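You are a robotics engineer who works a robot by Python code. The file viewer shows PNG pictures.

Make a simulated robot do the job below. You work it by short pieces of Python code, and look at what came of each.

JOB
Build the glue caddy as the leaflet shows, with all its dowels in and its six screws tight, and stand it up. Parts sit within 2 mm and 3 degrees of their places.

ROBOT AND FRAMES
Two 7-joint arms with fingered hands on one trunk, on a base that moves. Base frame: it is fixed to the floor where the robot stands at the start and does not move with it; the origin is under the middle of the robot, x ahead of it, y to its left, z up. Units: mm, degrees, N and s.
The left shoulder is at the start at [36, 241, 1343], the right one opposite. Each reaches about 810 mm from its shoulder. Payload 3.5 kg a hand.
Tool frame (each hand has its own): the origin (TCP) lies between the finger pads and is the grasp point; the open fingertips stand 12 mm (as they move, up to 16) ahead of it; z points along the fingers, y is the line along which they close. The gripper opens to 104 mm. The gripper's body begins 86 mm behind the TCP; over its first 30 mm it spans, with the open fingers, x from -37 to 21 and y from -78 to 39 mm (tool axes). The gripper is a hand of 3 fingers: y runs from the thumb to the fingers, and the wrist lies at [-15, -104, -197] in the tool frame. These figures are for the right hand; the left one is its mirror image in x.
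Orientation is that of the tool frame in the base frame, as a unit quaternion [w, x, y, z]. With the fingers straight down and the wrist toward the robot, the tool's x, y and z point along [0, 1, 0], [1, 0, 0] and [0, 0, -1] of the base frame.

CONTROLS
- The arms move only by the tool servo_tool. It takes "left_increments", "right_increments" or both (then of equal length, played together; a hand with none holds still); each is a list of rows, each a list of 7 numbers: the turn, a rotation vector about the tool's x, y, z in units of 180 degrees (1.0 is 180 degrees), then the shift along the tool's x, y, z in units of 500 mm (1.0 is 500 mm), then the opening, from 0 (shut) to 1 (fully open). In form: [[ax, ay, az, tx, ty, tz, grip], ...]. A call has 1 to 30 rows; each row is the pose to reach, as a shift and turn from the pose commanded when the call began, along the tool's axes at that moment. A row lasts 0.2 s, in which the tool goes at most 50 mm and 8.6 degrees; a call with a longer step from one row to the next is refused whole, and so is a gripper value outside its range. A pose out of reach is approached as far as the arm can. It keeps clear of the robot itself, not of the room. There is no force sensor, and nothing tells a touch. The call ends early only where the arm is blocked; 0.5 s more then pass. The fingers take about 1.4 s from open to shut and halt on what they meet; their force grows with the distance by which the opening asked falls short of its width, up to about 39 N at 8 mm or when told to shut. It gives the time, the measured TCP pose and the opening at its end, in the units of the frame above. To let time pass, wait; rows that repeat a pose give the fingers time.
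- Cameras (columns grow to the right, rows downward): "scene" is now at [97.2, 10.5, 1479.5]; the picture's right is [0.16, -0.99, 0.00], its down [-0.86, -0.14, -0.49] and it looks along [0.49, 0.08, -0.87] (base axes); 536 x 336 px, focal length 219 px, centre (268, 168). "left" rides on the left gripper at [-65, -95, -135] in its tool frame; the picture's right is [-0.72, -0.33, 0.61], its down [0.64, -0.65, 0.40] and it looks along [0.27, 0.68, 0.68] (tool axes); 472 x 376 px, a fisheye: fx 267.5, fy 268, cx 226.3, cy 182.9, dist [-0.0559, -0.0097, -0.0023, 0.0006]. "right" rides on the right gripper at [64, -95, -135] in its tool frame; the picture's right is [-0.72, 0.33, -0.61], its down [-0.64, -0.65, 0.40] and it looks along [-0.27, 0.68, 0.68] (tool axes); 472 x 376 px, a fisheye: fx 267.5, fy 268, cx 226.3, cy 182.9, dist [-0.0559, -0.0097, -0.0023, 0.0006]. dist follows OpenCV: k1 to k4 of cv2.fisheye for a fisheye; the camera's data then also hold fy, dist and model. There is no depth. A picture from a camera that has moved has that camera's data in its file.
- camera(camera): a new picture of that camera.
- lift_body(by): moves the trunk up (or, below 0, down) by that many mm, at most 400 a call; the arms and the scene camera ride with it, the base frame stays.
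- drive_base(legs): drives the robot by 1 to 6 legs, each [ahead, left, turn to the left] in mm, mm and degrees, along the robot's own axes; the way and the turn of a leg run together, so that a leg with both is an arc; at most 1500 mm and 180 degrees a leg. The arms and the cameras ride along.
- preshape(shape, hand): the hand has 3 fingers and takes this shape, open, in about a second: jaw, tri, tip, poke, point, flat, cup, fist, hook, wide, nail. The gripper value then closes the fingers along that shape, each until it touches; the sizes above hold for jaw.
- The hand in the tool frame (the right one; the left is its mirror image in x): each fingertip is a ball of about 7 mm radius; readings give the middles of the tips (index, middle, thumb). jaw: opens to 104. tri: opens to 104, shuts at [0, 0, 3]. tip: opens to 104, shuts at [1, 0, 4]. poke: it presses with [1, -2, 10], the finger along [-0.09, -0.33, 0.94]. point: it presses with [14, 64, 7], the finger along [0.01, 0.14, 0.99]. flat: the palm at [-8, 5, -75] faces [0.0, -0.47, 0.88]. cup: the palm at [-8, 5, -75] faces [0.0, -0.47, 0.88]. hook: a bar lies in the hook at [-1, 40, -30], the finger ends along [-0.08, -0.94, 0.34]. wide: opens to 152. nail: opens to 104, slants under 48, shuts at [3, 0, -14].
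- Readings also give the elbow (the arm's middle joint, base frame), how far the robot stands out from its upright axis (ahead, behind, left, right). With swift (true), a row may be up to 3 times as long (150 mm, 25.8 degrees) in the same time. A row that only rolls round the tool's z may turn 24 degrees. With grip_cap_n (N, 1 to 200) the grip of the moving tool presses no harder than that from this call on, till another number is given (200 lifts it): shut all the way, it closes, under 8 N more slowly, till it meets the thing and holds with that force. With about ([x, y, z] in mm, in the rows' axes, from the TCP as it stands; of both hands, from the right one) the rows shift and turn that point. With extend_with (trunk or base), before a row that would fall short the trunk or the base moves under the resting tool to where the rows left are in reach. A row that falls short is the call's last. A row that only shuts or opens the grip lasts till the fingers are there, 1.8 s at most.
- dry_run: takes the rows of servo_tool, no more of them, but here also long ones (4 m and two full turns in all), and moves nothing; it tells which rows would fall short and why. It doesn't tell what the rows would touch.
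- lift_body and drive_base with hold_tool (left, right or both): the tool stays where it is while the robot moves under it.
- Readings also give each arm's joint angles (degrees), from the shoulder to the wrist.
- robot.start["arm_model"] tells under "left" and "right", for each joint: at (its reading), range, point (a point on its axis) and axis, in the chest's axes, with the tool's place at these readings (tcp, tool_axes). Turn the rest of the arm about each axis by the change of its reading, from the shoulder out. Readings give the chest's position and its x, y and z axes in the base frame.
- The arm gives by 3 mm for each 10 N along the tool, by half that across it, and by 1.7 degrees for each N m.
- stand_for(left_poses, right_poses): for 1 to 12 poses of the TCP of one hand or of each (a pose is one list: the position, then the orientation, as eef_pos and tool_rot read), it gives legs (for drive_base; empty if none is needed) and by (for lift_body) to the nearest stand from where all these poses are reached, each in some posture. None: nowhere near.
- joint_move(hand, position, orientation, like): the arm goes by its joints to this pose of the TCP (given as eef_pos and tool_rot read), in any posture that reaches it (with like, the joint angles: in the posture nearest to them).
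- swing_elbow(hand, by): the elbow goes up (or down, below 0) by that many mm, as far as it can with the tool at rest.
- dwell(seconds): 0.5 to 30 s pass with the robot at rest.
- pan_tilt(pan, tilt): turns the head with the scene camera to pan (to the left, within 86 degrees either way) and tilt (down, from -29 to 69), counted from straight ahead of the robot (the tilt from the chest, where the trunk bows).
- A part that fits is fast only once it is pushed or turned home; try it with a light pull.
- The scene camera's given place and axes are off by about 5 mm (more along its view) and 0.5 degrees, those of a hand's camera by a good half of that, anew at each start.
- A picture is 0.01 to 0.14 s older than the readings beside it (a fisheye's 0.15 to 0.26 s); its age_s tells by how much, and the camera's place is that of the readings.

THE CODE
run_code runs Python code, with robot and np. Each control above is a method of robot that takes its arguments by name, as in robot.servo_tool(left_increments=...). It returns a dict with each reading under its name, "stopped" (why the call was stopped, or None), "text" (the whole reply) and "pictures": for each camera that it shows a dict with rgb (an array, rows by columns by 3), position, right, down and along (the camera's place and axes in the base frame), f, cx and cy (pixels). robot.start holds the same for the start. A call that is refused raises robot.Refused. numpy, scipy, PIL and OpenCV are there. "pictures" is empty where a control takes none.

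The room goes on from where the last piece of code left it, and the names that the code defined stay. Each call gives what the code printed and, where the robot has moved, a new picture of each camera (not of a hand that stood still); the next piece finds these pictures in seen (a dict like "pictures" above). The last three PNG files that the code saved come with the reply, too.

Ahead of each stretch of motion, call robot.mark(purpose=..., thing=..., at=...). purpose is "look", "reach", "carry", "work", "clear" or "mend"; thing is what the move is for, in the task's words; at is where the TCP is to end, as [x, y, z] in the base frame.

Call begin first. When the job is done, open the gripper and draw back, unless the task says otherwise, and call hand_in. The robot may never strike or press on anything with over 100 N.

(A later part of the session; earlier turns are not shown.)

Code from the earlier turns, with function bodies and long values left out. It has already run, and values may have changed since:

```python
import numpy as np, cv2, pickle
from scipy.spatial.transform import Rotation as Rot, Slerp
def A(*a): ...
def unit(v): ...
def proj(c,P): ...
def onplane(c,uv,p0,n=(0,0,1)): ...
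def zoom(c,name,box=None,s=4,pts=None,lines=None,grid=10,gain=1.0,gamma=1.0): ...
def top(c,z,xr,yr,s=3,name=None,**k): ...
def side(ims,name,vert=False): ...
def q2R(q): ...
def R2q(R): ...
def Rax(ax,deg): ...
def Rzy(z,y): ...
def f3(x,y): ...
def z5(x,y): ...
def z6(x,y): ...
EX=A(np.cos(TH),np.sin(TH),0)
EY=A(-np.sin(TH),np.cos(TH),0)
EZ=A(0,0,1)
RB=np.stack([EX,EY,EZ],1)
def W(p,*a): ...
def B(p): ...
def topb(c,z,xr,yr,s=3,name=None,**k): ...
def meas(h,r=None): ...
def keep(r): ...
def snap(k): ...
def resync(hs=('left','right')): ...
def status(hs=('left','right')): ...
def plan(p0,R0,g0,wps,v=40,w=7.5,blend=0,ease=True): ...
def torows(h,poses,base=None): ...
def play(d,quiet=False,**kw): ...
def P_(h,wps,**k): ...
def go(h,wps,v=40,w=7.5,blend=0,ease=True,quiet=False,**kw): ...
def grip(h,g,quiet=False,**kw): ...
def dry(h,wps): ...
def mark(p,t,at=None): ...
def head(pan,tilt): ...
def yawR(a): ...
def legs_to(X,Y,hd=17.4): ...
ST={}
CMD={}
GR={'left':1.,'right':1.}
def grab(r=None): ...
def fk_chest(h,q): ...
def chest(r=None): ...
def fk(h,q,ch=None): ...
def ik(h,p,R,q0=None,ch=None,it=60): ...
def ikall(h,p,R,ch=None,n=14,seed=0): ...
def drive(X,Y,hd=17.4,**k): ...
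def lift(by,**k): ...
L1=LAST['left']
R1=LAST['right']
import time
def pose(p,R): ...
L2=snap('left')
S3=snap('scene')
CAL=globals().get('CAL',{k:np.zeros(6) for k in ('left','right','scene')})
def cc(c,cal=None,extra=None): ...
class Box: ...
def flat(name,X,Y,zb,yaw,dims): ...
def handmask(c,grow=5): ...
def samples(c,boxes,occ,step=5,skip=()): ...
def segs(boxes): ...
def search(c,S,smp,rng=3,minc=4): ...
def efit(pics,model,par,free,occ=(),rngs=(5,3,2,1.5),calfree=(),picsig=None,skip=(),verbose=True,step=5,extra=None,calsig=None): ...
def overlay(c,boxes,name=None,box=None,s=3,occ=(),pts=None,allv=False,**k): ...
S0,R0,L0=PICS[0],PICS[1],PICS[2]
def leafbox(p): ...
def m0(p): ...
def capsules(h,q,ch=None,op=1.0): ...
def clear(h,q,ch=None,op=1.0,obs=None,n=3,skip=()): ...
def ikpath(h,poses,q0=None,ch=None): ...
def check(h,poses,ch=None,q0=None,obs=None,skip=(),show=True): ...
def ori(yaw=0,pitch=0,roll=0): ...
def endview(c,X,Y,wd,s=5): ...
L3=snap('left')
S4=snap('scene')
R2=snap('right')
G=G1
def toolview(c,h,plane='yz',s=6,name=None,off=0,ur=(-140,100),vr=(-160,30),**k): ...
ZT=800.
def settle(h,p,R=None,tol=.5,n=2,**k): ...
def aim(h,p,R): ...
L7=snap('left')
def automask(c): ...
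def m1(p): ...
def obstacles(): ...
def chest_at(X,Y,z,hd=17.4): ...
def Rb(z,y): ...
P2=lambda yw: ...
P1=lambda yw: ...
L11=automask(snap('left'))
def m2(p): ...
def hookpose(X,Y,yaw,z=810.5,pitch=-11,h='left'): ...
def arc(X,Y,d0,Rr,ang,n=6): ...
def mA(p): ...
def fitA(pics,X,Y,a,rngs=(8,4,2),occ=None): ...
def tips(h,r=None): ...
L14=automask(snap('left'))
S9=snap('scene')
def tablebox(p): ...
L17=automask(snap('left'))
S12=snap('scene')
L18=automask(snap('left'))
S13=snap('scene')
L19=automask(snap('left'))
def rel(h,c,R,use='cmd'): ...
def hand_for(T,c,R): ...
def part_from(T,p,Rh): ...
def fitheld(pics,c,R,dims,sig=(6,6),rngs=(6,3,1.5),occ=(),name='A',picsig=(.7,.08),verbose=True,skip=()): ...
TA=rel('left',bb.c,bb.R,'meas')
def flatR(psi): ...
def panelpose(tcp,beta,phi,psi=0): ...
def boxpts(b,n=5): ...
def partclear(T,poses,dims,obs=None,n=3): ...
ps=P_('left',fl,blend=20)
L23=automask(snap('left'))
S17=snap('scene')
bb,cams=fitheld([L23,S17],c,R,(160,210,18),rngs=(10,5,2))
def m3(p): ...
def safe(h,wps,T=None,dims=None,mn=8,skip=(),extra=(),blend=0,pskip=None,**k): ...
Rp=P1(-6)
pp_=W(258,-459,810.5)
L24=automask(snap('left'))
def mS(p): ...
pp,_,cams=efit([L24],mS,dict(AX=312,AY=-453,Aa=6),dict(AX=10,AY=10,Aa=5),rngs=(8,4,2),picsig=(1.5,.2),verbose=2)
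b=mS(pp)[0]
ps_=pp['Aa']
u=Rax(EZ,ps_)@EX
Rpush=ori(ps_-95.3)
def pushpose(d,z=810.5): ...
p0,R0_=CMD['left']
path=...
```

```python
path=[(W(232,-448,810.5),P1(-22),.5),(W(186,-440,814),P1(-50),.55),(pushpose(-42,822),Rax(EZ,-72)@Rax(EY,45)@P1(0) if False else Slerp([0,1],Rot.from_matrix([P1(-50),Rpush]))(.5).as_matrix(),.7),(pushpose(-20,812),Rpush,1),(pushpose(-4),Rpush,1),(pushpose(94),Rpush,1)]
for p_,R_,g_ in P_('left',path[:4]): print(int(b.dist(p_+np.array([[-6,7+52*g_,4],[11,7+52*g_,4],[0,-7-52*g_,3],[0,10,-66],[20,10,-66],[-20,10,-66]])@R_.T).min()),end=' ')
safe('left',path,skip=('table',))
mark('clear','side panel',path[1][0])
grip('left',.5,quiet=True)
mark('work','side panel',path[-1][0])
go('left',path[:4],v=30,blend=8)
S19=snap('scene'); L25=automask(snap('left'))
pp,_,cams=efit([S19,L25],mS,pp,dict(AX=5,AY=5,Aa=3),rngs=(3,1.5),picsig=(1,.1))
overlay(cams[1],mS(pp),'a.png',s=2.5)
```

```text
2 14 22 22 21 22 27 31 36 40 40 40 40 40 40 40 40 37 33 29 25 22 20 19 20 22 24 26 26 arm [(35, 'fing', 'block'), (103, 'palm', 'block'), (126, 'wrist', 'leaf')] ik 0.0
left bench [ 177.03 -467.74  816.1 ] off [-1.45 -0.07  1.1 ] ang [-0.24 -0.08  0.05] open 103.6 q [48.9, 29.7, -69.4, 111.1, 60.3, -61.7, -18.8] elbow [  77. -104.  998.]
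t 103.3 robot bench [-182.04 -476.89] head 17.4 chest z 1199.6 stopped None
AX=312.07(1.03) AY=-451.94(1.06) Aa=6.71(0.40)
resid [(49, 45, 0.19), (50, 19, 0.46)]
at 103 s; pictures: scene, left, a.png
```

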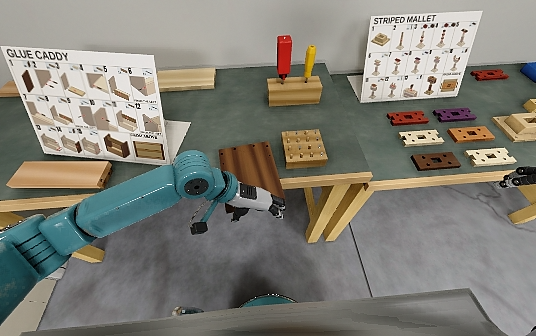

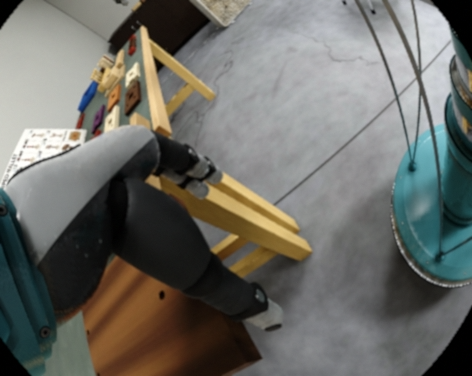

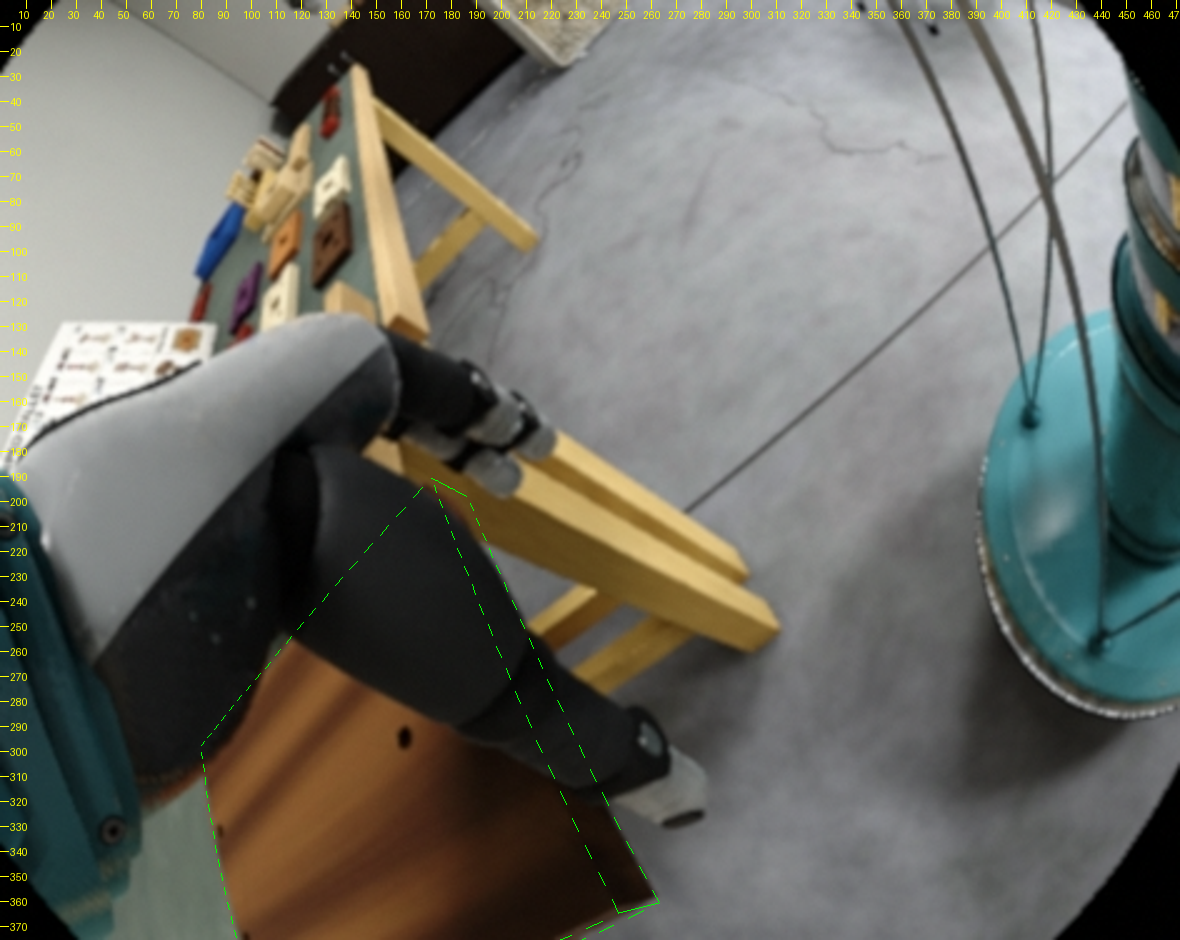

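```python
go('left',path[4:],v=22)
pL=W(250,-400,900)
mark('clear','side panel',pL)
pth=[(CMD['left'][0]-u*14+A(0,0,12),None,1),(pL,ori(-60),1)]
safe('left',pth,skip=('table',))
go('left',pth,blend=8)
S20=snap('scene'); L26=automask(snap('left'))
pp.update(AX=408,AY=-440)
pp,_,cams=efit([S20,L26],mS,pp,dict(AX=10,AY=10,Aa=3),rngs=(6,3,1.5),picsig=(1,.1))
side([overlay(cams[1],mS(pp),s=2),overlay(cams[0],mS(pp),box=(160,80,340,220),s=5)],'a.png')
```

```text
left bench [ 293.81 -452.89  812.9 ] off [ 2.32 -0.18 -0.6 ] ang [-0.24 -0.08 -0.06] open 103.5 q [57.2, 22.6, -64.8, 83.6, 76.0, -62.1, -41.2] elbow [ 117. -141. 1018.]
t 105.4 robot bench [-182.04 -476.89] head 17.4 chest z 1199.6 stopped None
arm [(41, 'fing', 'block'), (108, 'palm', 'block'), (139, 'wrist', 'leaf')] ik 0.0
left bench [ 249.75 -400.2   900.5 ] off [-0.25 -0.2   0.5 ] ang [-0.3  -0.38  0.25] open 98.8 q [54.0, 38.8, -58.1, 119.0, 56.6, -68.8, 7.3] elbow [  80.  -61. 1034.]
t 107.1 robot bench [-182.04 -476.89] head 17.4 chest z 1199.7 stopped None
AX=410.22(1.06) AY=-437.38(1.04) Aa=8.16(0.28)
resid [(51, 48, 0.24), (52, 58, 0.23)]
at 107 s; pictures: scene, left, a.png
```

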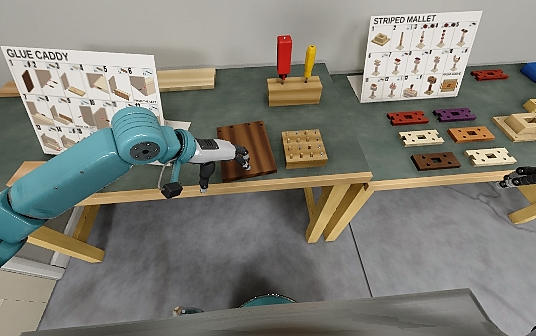

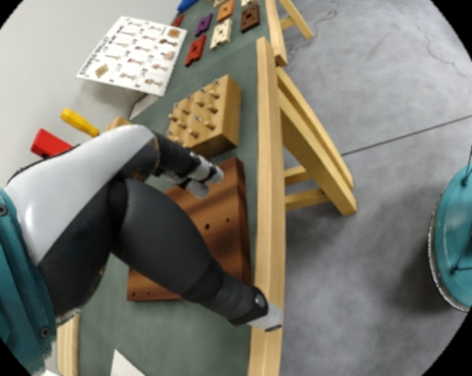

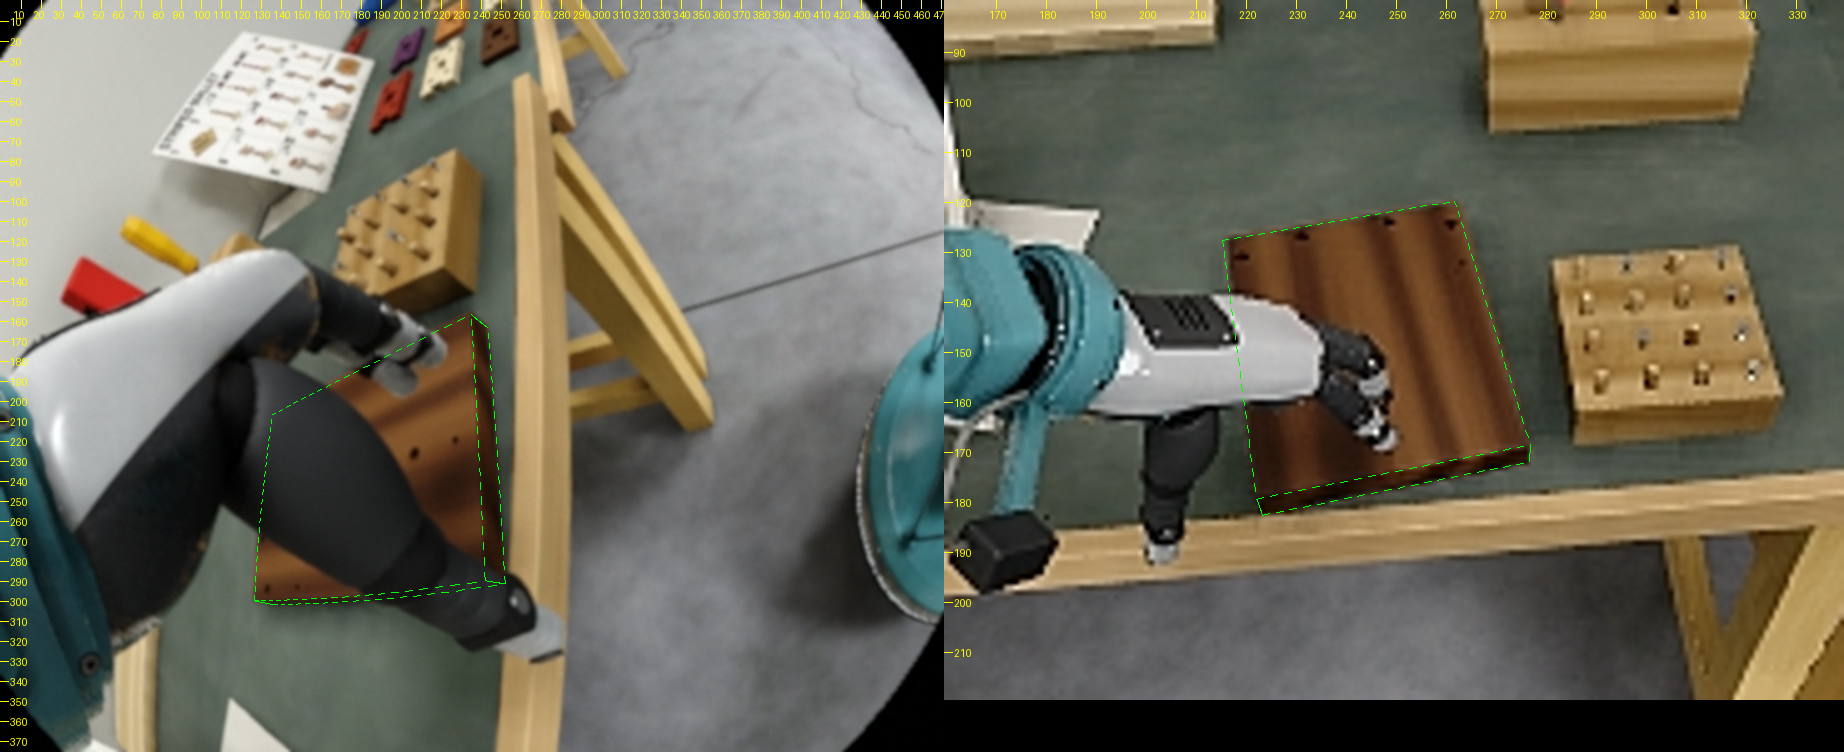

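```python
CS=dict(pp)
mark('reach','dowel',W(340,-578,900))
lift(50); drive(-70,-435)
keep(robot.preshape(shape='tri',hand='right')); GR['right']=1.
pl=[(W(295,-275,925),ori(-30),.5)]
pr=[(W(300,-760,985),ori(0),.6),(W(342,-600,915),ori(0),.2)]
safe('left',pl,skip=('table',)); safe('right',pr,blend=40)
play({'left':P_('left',pl),'right':P_('right',pr,blend=40)})
head(0,62)
R3=automask(snap('right')); S21=snap('scene'); L27=automask(snap('left')); print(ST['r']['right_fingertips'])
zoom(R3,'a.png',s=3.4,grid=20)
```

```text
left bench [ 251.42 -399.57  950.  ] off [0. 0. 0.] ang [0. 0. 0.] open 98.8 q [49.5, 36.0, -53.6, 115.6, 56.8, -71.3, 2.9] elbow [  64.  -75. 1071.]
right bench [  87.34 -979.33 1000.8 ] off [0. 0. 0.] ang [0. 0. 0.] open 103.4 q [-30.8, 38.1, 63.5, 128.2, 69.8, -85.9, -9.9] elbow [-249. -918. 1062.]
t 108.3 robot bench [-182.04 -476.89] head 17.4 chest z 1247.8 stopped None
left bench [ 364.37 -357.83  951.  ] off [0. 0. 0.] ang [0. 0. 0.] open 98.8 q [49.7, 35.9, -53.6, 115.5, 57.0, -71.6, 3.0] elbow [ 183.  -31. 1073.]
right bench [ 200.16 -937.66 1001.5 ] off [0. 0. 0.] ang [0. 0. 0.] open 103.4 q [-30.8, 38.1, 63.5, 128.2, 69.9, -85.9, -9.9] elbow [-135. -873. 1059.]
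t 109.9 robot bench [ -69.72 -426.78] head 17.3 chest z 1247.9 stopped None
arm [(102, 'fing', 'leaf'), (119, 'palm', 'leaf'), (122, 'thumb', 'leaf')] ik 0.1
arm [(71, 'thumb', 'block'), (76, 'fing', 'block'), (116, 'palm', 'block')] ik 0.1
left bench [ 294.09 -275.76  925.1 ] off [-0.91 -0.76  0.1 ] ang [-0.15 -0.55 -0.15] open 51.3 q [28.9, 52.4, -47.8, 139.5, 31.1, -74.7, 38.1] elbow [  90.   36. 1066.]
right bench [ 341.49 -600.71  913.8 ] off [-0.51 -0.71 -1.2 ] ang [ 0.    0.   -0.15] open 20.9 q [18.5, 28.1, -33.0, 131.6, 8.0, -95.9, 42.4] elbow [  69. -800.  982.]
t 113.7 robot bench [ -69.24 -426.62] head 17.3 chest z 1247.9 stopped None
[[8.3, 17.0, 4.0], [-8.5, 16.6, 3.4], [0.6, -19.2, 2.3]]
at 115 s; pictures: scene, right, left, a.png
```

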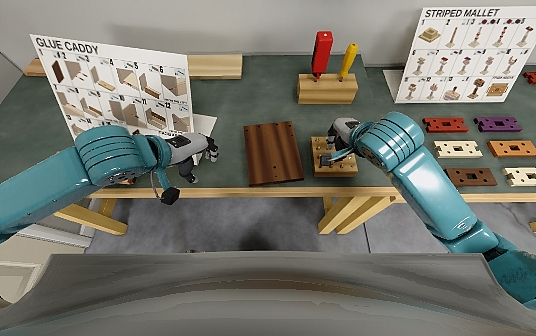

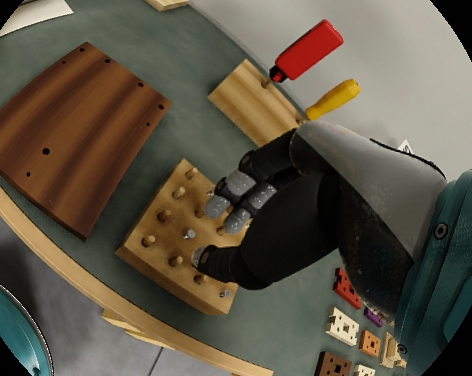

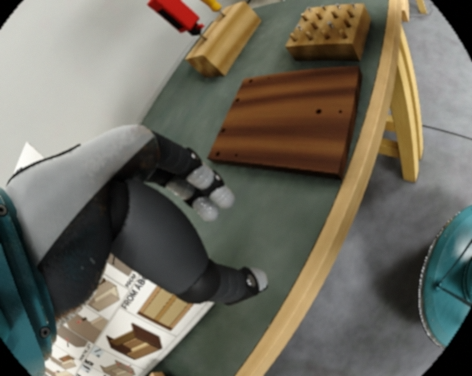

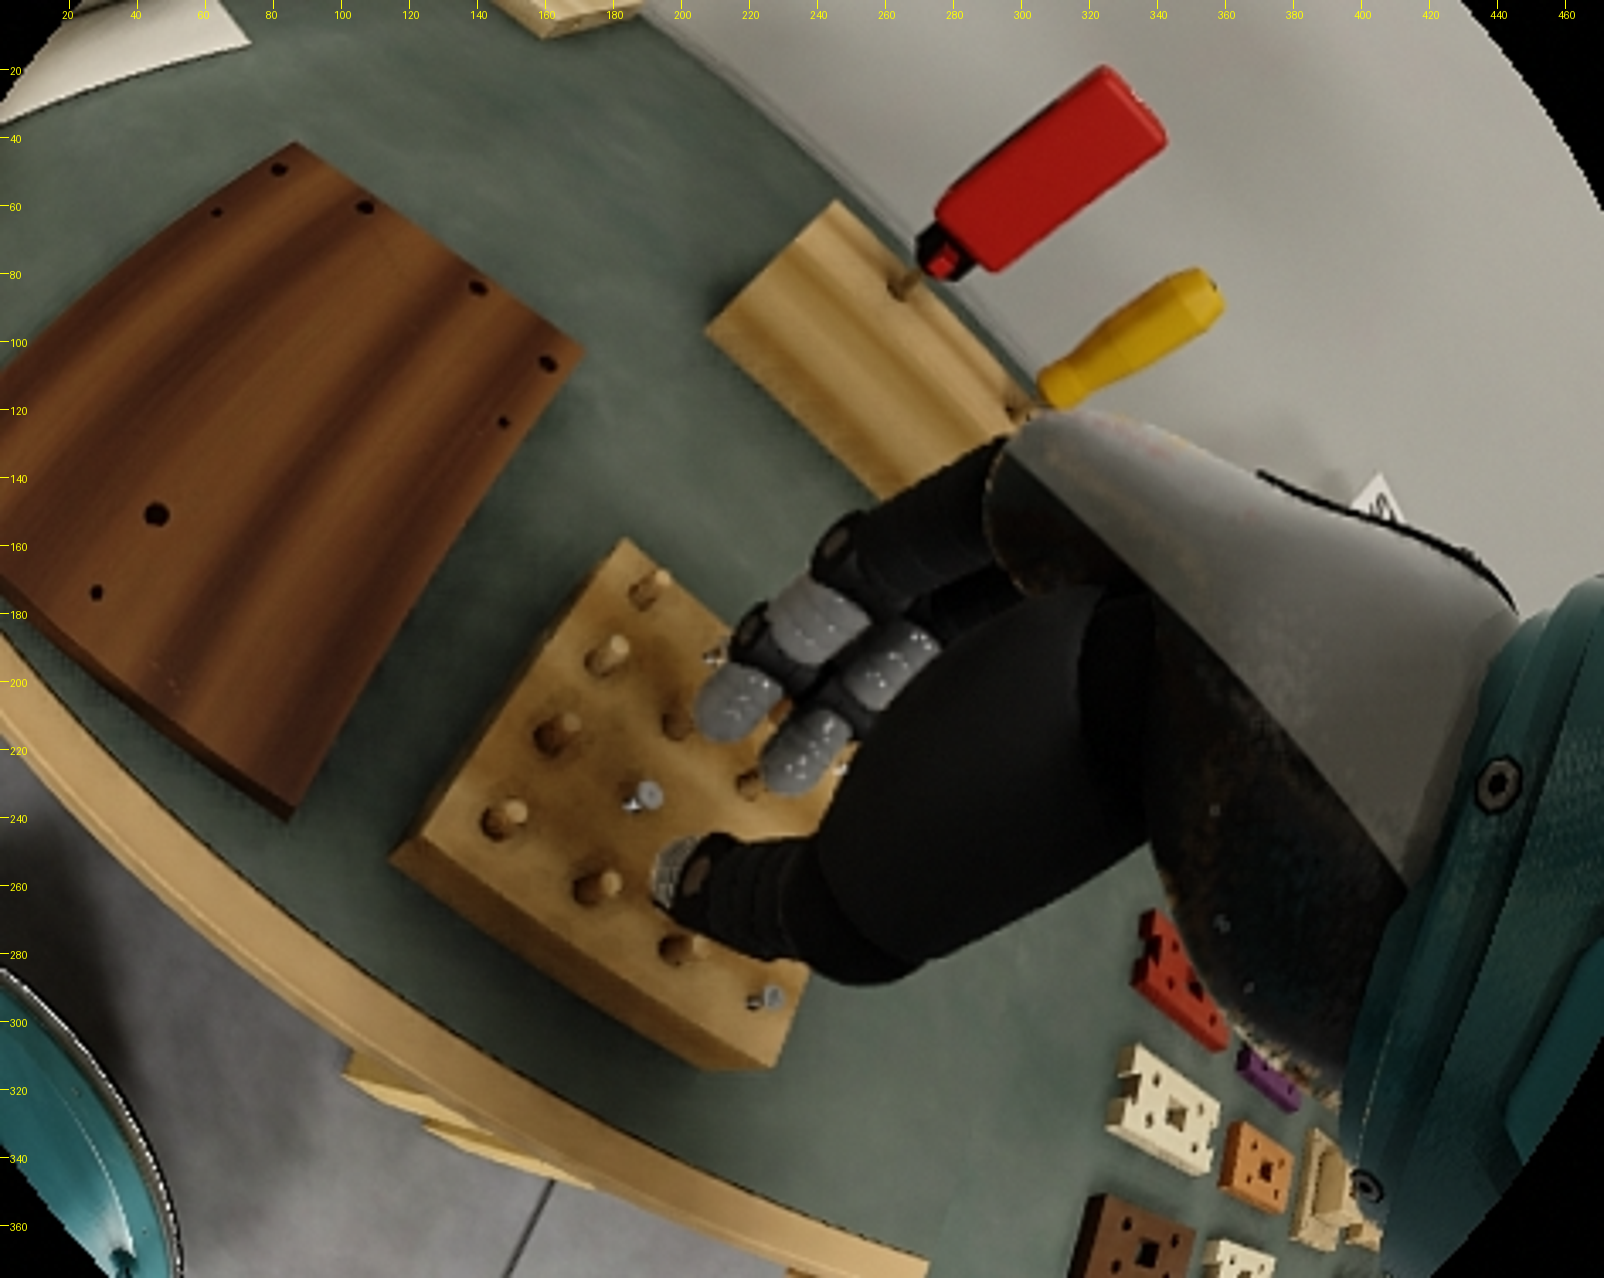

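```python
S21['masks']=[[(0,185),(85,122),(215,128),(222,165),(180,208),(100,195),(0,245)],[(318,165),(328,118),(400,108),(430,150),(536,270),(536,336),(440,250),(355,165)]]
S20['masks']=[[(0,190),(125,108),(250,140),(252,170),(205,195),(170,198),(0,260)]]
S13['masks']=[[(75,220),(125,220),(155,300),(130,336),(75,336)]]
S12['masks']=[[(0,170),(50,108),(145,130),(148,158),(125,186),(100,160),(0,240)]]
def mall(p):
    z=p['zt']; sd=(p['sW'],p['sH'],p['sT'])
    return [Box('side',W(p['AX'],p['AY'],z+p['sT']/2),flatR(p['Aa']),sd),flat('block',p['kX'],p['kY'],z,p['ka'],(p['kW'],p['kW'],p['kT'])),flat('rack',p['cX'],p['cY'],z,p['ca'],(p['cW'],p['cL'],p['cT'])),
            flat('bottom',p['bX'],p['bY'],z,p['ba'],(p['bW'],p['L'],p['sT'])),flat('rail2',p['r2X'],p['r2Y'],z,p['r2a'],(p['rW'],p['L'],p['sT'])),flat('B',p['BX'],p['BY'],z,p['Ba'],sd),
            flat('A0',p['A0X'],p['A0Y'],z,p['A0a'],sd),flat('A1',p['A1X'],p['A1Y'],z,p['A1a'],sd),flat('A2',p['A2X'],p['A2Y'],z,p['A2a'],sd),flat('rail1',p['r1X'],p['r1Y'],z,p['r1a'],(p['rW'],p['L'],p['sT'])),
            Box('table',W(p['tX']+300,-135,z-p['tT']/2),Rax(EZ,p['ta'])@RB,(600,1352,p['tT']))]
_samples=samples
def samples(c,boxes,occ,step=5,skip=()):
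    use=c.get('use')
    if use is None: return _samples(c,boxes,occ,step,skip)
    idx=[i for i,b in enumerate(boxes) if b.name in use]
    return [(idx[s[0]],)+s[1:] for s in _samples(c,[boxes[i] for i in idx],occ,step,skip)]
st=['block','rack','bottom','rail2','B']
for c in (S0,S3,S4,L1,L2,L3,L7,R0,R1,R2): c['use']=st+['A0','rail1']
L11['use']=st+['A0']
for c in (L14,S9): c['use']=st+['A2']
for c in (L17,S12,S13,L18,L19): c['use']=st+['A1']
for c in (S20,L26,R3,S21,L27): c['use']=st+['side']
L24['use']=['block','rack','bottom']; L23['use']=L24['use']
L18['use']=['A1']; L19['use']=['A1']
H=dict(G); H.update(A0X=644.2,A0Y=368.7,A0a=0,A1X=312.8,A1Y=336.6,A1a=81.5,A2X=529.8,A2Y=297.3,A2a=86,tX=277,tT=28,ta=0,sT=17.5,**CS)
fh={k:5 for k in 'zt AX AY kX kY cX cY bX bY r2X r2Y BX BY A0X A0Y A1X A1Y A2X A2Y r1X r1Y kW kT cW cL cT bW L rW sW sH sT'.split()}; fh.update({k:2 for k in 'Aa ka ca ba r2a Ba A0a A1a A2a r1a'.split()})
CP=[S0,S3,S4,S9,S12,S13,S20,S21,L1,L2,L3,L7,L11,L14,L17,L18,L19,L23,L24,L26,L27,R0,R1,R2,R3]
t0=time.time()
H,cal,cams=efit(CP,mall,H,fh,occ=[leafbox(G),Box('t',W(577,-135,785),RB,(590,1340,20))],rngs=(4,2,1.3),calfree=('left','right','scene'),picsig=(.7,.08),step=9,verbose=2); print(time.time()-t0)
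```

```text
zt=800.48(0.46) AX=411.10(0.56) AY=-440.61(0.52) kX=387.12(0.67) kY=-621.98(0.68) cX=650.20(0.90) cY=-630.64(0.74) bX=808.92(0.85) bY=-200.56(0.75) r2X=812.42(0.73) r2Y=397.33(0.72) BX=774.10(0.76) BY=111.93(0.59) A0X=646.14(0.52) A0Y=369.50(0.56) A1X=314.67(0.47) A1Y=337.35(0.56) A2X=530.49(0.67) A2Y=298.35(0.69) r1X=408.14(0.46) r1Y=369.09(0.60) kW=120.84(0.35) kT=34.85(0.28) cW=70.85(0.66) cL=190.01(0.75) cT=69.41(0.34) bW=123.64(0.71) L=249.53(0.57) rW=80.35(0.23) sW=160.70(0.29) sH=210.98(0.35) sT=16.51(0.19) Aa=7.17(0.14) ka=-0.09(0.15) ca=-0.24(0.24) ba=0.14(0.27) r2a=-3.19(0.20) Ba=-1.19(0.23) A0a=0.15(0.13) A1a=81.39(0.09) A2a=86.04(0.15) r1a=0.03(0.10)
cal left [ 2.85 -1.09  1.31 -0.2  -0.22 -0.02] [0.49 0.43 0.52 0.05 0.06 0.05]
cal right [ 0.67 -0.58  3.5  -0.05 -0.12 -0.14] [0.95 0.88 0.85 0.09 0.1  0.08]
cal scene [ 3.08  0.5  -8.66 -0.42 -0.53  0.2 ] [1.03 0.95 0.78 0.07 0.07 0.05]
resid [(0, 59, 0.11), (10, 119, 0.11), (12, 139, 0.11), (29, 119, 0.15), (35, 98, 0.11), (37, 95, 0.12), (51, 80, 0.08), (54, 87, 0.1), (8, 60, 0.22), (9, 107, 0.21), (11, 160, 0.11), (18, 165, 0.16), (23, 132, 0.13), (28, 66, 0.1), (34, 91, 0.09), (36, 21, 0.15), (38, 32, 0.12), (45, 70, 0.16), (47, 99, 0.38), (52, 68, 0.47), (55, 137, 0.16), (1, 73, 0.15), (7, 66, 0.11), (13, 50, 0.09), (53, 140, 0.1)]
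[[ 0.    0.05 -0.07 -0.    0.   -0.  ]
 [ 0.03  0.07  0.07 -0.01  0.   -0.01]
 [ 0.01  0.04 -0.04 -0.   -0.01 -0.01]
 [-0.16 -0.01 -0.06 -0.   -0.02 -0.  ]
 [ 0.01 -0.01 -0.02 -0.    0.    0.02]
 [ 0.04 -0.08  0.08  0.01  0.    0.03]
 [ 0.03  0.05 -0.02 -0.01  0.    0.  ]
 [ 0.09 -0.09 -0.03  0.02  0.01 -0.01]
 [ 0.07  0.35  0.28 -0.05  0.01  0.  ]
 [-0.34  0.18  0.25 -0.01 -0.04  0.01]
 [-0.58 -0.48  0.69  0.05 -0.02 -0.  ]
 [-0.14 -1.06 -1.23 -0.02  0.08  0.02]
 [ 0.34  0.32 -0.94 -0.03  0.02  0.01]
 [ 0.74  0.28  0.62 -0.02  0.01  0.01]
 [-0.68 -0.21 -0.24  0.06 -0.04  0.02]
 [-0.51 -0.55  0.21  0.02 -0.03  0.01]
 [ 0.26 -0.21 -0.4  -0.    0.   -0.  ]
 [ 0.26  0.44 -0.21 -0.02  0.02 -0.03]
 [-0.48  0.05  0.42  0.08 -0.15 -0.07]
 [ 1.64 -0.03  0.22  0.    0.14  0.01]
 [-0.43  0.85  0.36 -0.08 -0.02  0.01]
 [-0.16 -0.04 -0.25  0.03 -0.03  0.05]
 [ 0.31 -0.07  0.29 -0.01  0.02 -0.06]
 [ 0.24  0.16  0.24 -0.04  0.02 -0.  ]
 [-0.35 -0.08 -0.16  0.01 -0.02 -0.01]]
78.92922759056091
at 115 s; pictures: none, as the robot has not moved
```

```python
CAL.update(cal); ZT=800.3
for k in H:
    if k in G: G[k]=H[k]
def blob(c,Pw,ex,ey,rad,s=6,dark=True,show=None):
    """centre of a dark round spot near Pw in the plane (ex,ey): returns point, diameter"""
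    Pw=A(Pw)
    for it in range(3):
        U=np.arange(-rad*2,rad*2+1e-6,1/s); Pp=Pw+U[None,:,None]*ex+U[:,None,None]*ey
        uv=proj(c,Pp).astype(np.float32); im=cv2.remap(c['rgb'].astype(np.float32),uv[...,0],uv[...,1],cv2.INTER_LINEAR)[...,0]
        rr=np.hypot(U[None],U[:,None]); ring=(rr>rad*1.35)&(rr<rad*1.75)
        X,Y=np.meshgrid(U,U); M=np.stack([np.ones(ring.sum()),X[ring],Y[ring]],1); co=np.linalg.lstsq(M,im[ring],rcond=None)[0]; bg=co[0]+co[1]*X+co[2]*Y
        f=im/np.maximum(bg,1); lo=np.percentile(f[rr<rad*1.3],8)
        wgt=np.clip((1-f)/(1-lo)*2-.5,0,1)*(rr<rad*(1.9 if it==0 else 1.4))
        if wgt.sum()<1: return Pw,0
        Pw=Pw+ex*(wgt*X).sum()/wgt.sum()+ey*(wgt*Y).sum()/wgt.sum()
    return Pw,2*np.sqrt(wgt.sum()/s/s/np.pi)
cR=cams[-1]
b=mall(H)[0]
org=b.c+b.R@A(0,-105,0); org[2]=ZT+18   # middle of the bottom edge, inner face
eh=b.R[:,1]; ew=-b.R[:,0]               # h up the side, w to the left
for uv,rad in [((81.6,49.2),4),((107,60.6),4),((140.3,84),4),((160.7,106.4),4),((45.5,150.8),4),((63.3,61.8),2.6),((147.8,123.7),2.6),((28,173.8),2.6)]:
    p,d=blob(cR,onplane(cR,uv,ZT+18),eh,ew,rad); p2,d2=blob(cams[-5],p,eh,ew,rad)
    print('h %.2f w %.2f d %.2f'%((p-org)@eh,(p-org)@ew,d),' left: h %.2f w %.2f'%((p2-org)@eh,(p2-org)@ew))
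topb(cR,ZT+35,(315,460),(-695,-550),8,'a.png',grid=10,gamma=.8)
side([zoom(R3,None,(135,225,195,275),14,grid=10,gamma=.8),zoom(R3,None,(255,10,350,100),9,grid=10,gamma=.7)],'b.png')
```

```text
h 20.90 w 70.45 d 7.42  left: h 20.99 w 71.47
h 9.91 w 29.55 d 7.67  left: h 9.39 w 30.00
h 9.80 w -30.03 d 7.40  left: h 10.46 w -29.39
h 20.89 w -70.93 d 7.58  left: h 21.30 w -69.99
h 165.53 w -0.21 d 7.59  left: h 166.01 w 0.46
h 58.84 w 70.40 d 4.59  left: h 59.17 w 71.04
h 58.77 w -71.03 d 4.41  left: h 59.08 w -70.61
h 195.69 w -0.24 d 4.13  left: h 196.02 w 0.53
at 115 s; pictures: a.png, b.png
```

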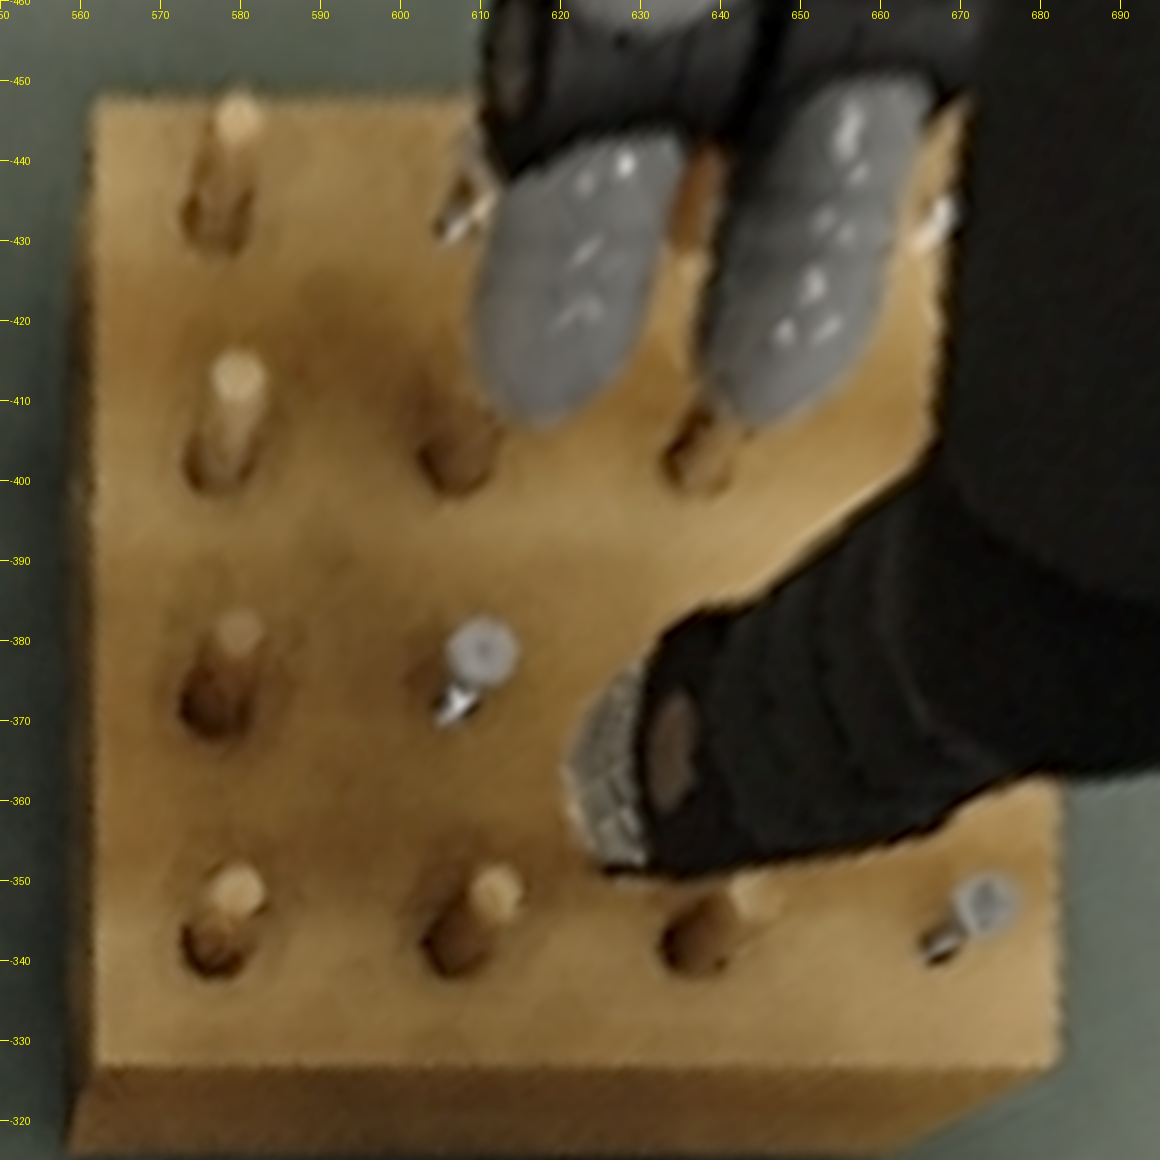

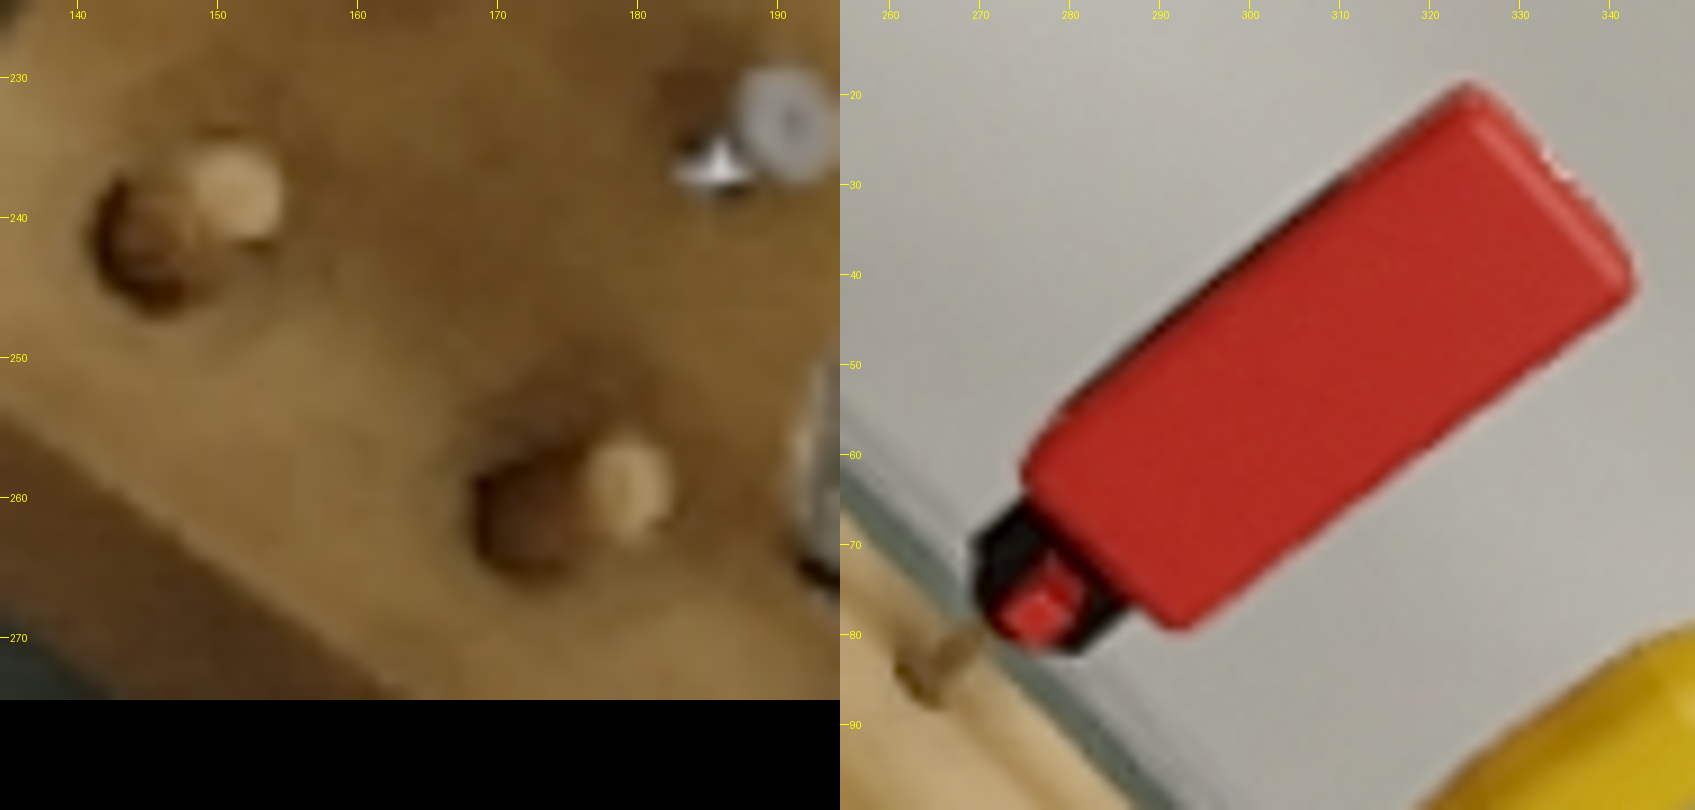

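```python
def circ(c,P3,r,n=24):
    v=unit(P3-c['position']); a=unit(np.cross(v,(0.1,0.2,1))); b_=np.cross(v,a); t=np.linspace(0,2*np.pi,n+1)
    return proj(c,P3+r*(np.cos(t)[:,None]*a+np.sin(t)[:,None]*b_))
def ring(c,P3,ax,r,n=24):
    ax=unit(ax); a=unit(np.cross(ax,(0.3,0.5,.1))); b_=np.cross(ax,a); t=np.linspace(0,2*np.pi,n+1)
    return proj(c,P3+r*(np.cos(t)[:,None]*a+np.sin(t)[:,None]*b_))
def cyl(c,p,q,r):
    n=unit(np.cross(q-p,c['position']-p))*r
    return [ring(c,p,q-p,r),ring(c,q,q-p,r),proj(c,np.array([p+n,q+n])),proj(c,np.array([p-n,q-n]))]
def tiplines(c,h): return [circ(c,t,7) for t in tips(h,c)]
def slot(i,j): return W(G['kX']-45+30*i,G['kY']+45-30*j,ZT+35)     # i rows from near, j columns from left
d0=slot(0,0); print(B(d0))
mark('reach','dowel',d0+A(0,0,12))
p,R=aim('right',d0+A(0,0,30),ori(0))
go('right',[(p,R,.13)],v=25)
R4=automask(snap('right')); c=cc(R4); print(ST['r']['right_fingertips'])
zoom(c,'a.png',(150,160,290,290),10,lines=tiplines(c,'right')+cyl(c,d0,d0+A(0,0,14),4)+cyl(c,slot(1,0),slot(1,0)+A(0,0,14),4),gamma=.7)
```

```text
[ 342.12 -576.98  835.3 ]
right bench [ 342.7  -576.46  864.5 ] off [ 0.1  -0.41 -1.8 ] ang [ 0.   -0.    0.01] open 12.3 q [15.3, 25.5, -37.6, 124.3, 1.5, -87.6, 43.9] elbow [  54. -786.  976.]
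t 116.2 robot bench [ -69.24 -426.62] head 17.3 chest z 1247.9 stopped None
[[7.6, 9.6, 2.7], [-8.6, 8.5, 2.0], [1.5, -2.7, -0.7]]
at 116 s; pictures: scene, right, a.png
```

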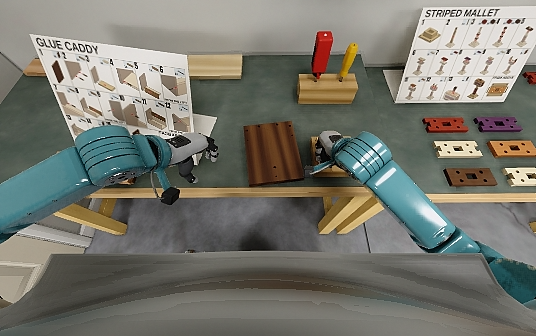

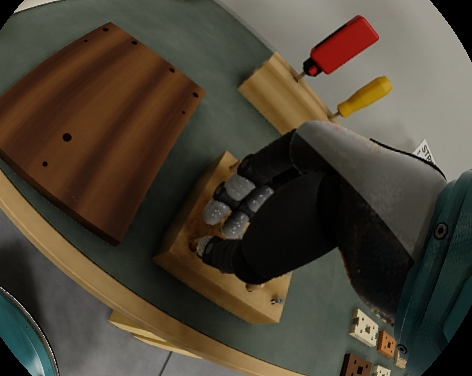

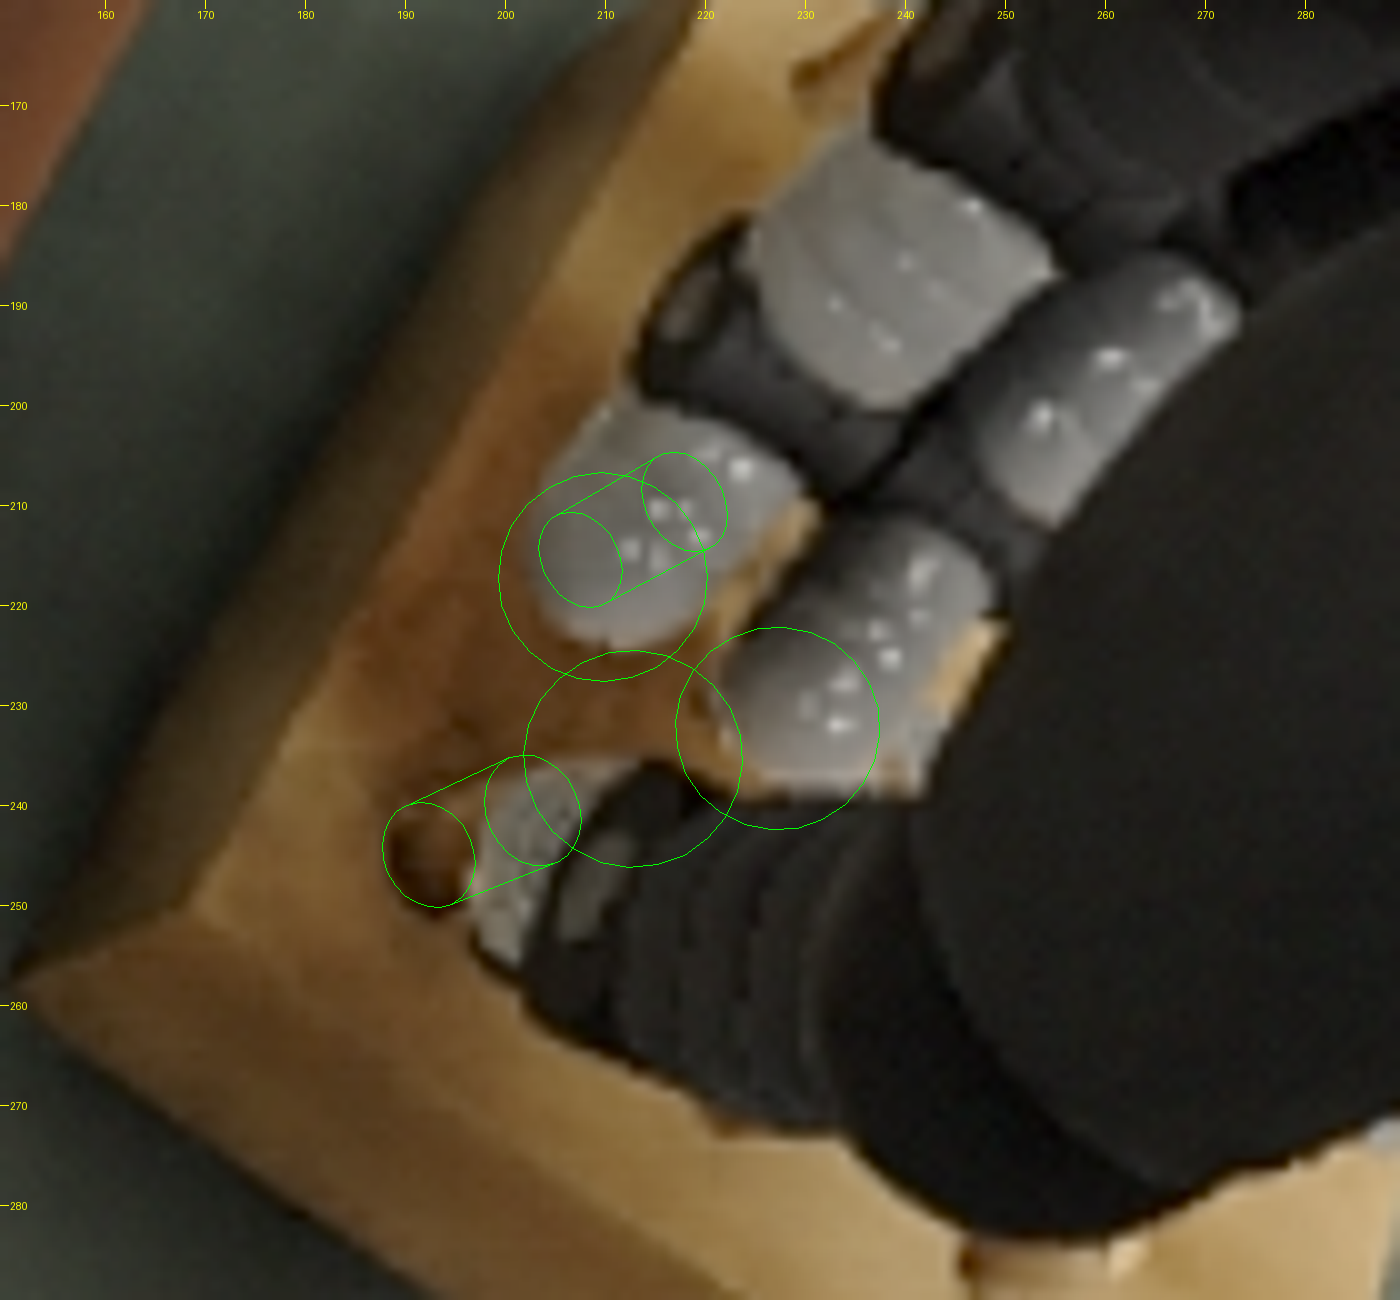

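```python
keep(robot.dwell(seconds=.5)); status(['right']); print(ST['r']['right_fingertips'])
R5=automask(snap('right')); c=cc(R5)
zoom(c,'a.png',(150,160,290,290),8,lines=tiplines(c,'right')+cyl(c,d0,d0+A(0,0,14),4),gamma=.7)
```

```text
right bench [ 342.6  -576.43  864.7 ] off [ 0.01 -0.38 -1.6 ] ang [ 0.   -0.    0.01] open 12.4 q [15.3, 25.5, -37.6, 124.4, 1.6, -87.6, 43.9] elbow [  54. -786.  976.]
t 116.7 robot bench [ -69.24 -426.62] head 17.3 chest z 1247.9 stopped None
[[9.4, 12.1, 4.2], [-8.8, 12.9, 3.7], [0.7, -14.0, 2.6]]
at 117 s; pictures: scene, a.png
```

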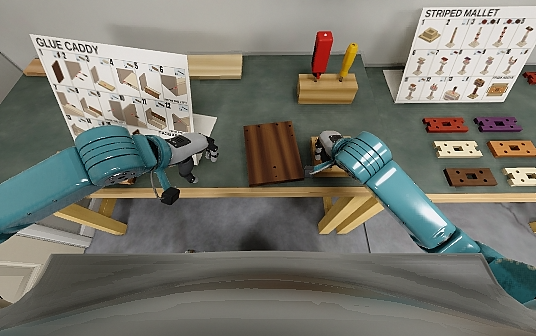

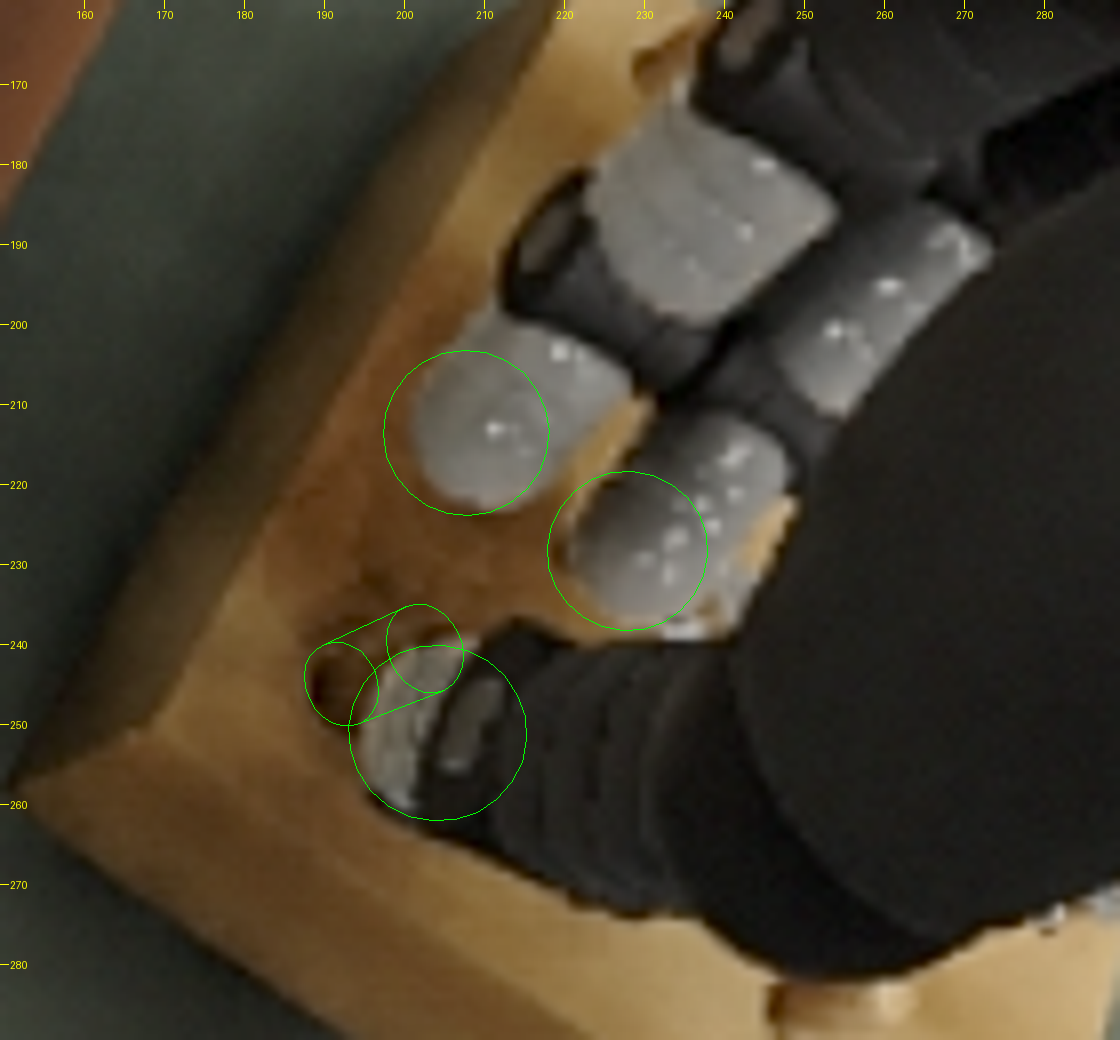

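```python
p,R=aim('right',d0+A(0,0,11.7),ori(0))
go('right',[(p,R,.13)],v=10)
R6=automask(snap('right'))
grip('right',0,grip_cap_n=14); print(ST['r']['right_fingertips'])
R7=automask(snap('right'))
mark('carry','dowel',d0+A(0,0,45))
go('right',[(CMD['right'][0]+A(0,0,32),None,0)],v=10); print(ST['r']['right_fingertips'])
R8=automask(snap('right'))
side([zoom(cc(c),None,(160,195,250,285),6.5,lines=cyl(cc(c),d0+A(0,0,dz-16),d0+A(0,0,14+dz),4) if dz else cyl(cc(c),d0,d0+A(0,0,14),4),gamma=.7) for c,dz in ((R6,0),(R7,0),(R8,32))],'a.png')
```

```text
right bench [ 342.57 -576.21  848.8 ] off [0.45 0.39 0.2 ] ang [-0.09 -0.07  0.18] open 13.6 q [14.1, 25.4, -38.2, 121.8, 0.2, -84.2, 44.4] elbow [  52. -787.  977.]
t 117.4 robot bench [ -69.24 -426.62] head 17.3 chest z 1247.9 stopped None
right bench [ 342.63 -576.02  848.4 ] off [ 0.51  0.58 -0.2 ] ang [0.02 0.16 0.18] open 0.1 q [14.0, 25.4, -38.2, 121.9, 0.3, -84.4, 44.4] elbow [  50. -785.  970.]
t 118.3 robot bench [ -69.24 -426.62] head 17.3 chest z 1247.9 stopped None
[[8.9, 3.5, 4.3], [-8.9, 4.7, 3.9], [0.1, -11.7, 4.3]]
right bench [ 343.04 -574.68  879.8 ] off [ 0.93  1.92 -0.8 ] ang [-0.07  0.09  0.18] open 0.1 q [16.3, 24.7, -37.1, 126.3, 1.9, -90.8, 43.3] elbow [  58. -782.  972.]
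t 120.1 robot bench [ -69.24 -426.62] head 17.3 chest z 1247.9 stopped None
[[7.6, 0.1, 2.3], [-7.5, 4.8, 1.9], [0.5, -0.4, 0.3]]
at 120 s; pictures: scene, right, a.png
```

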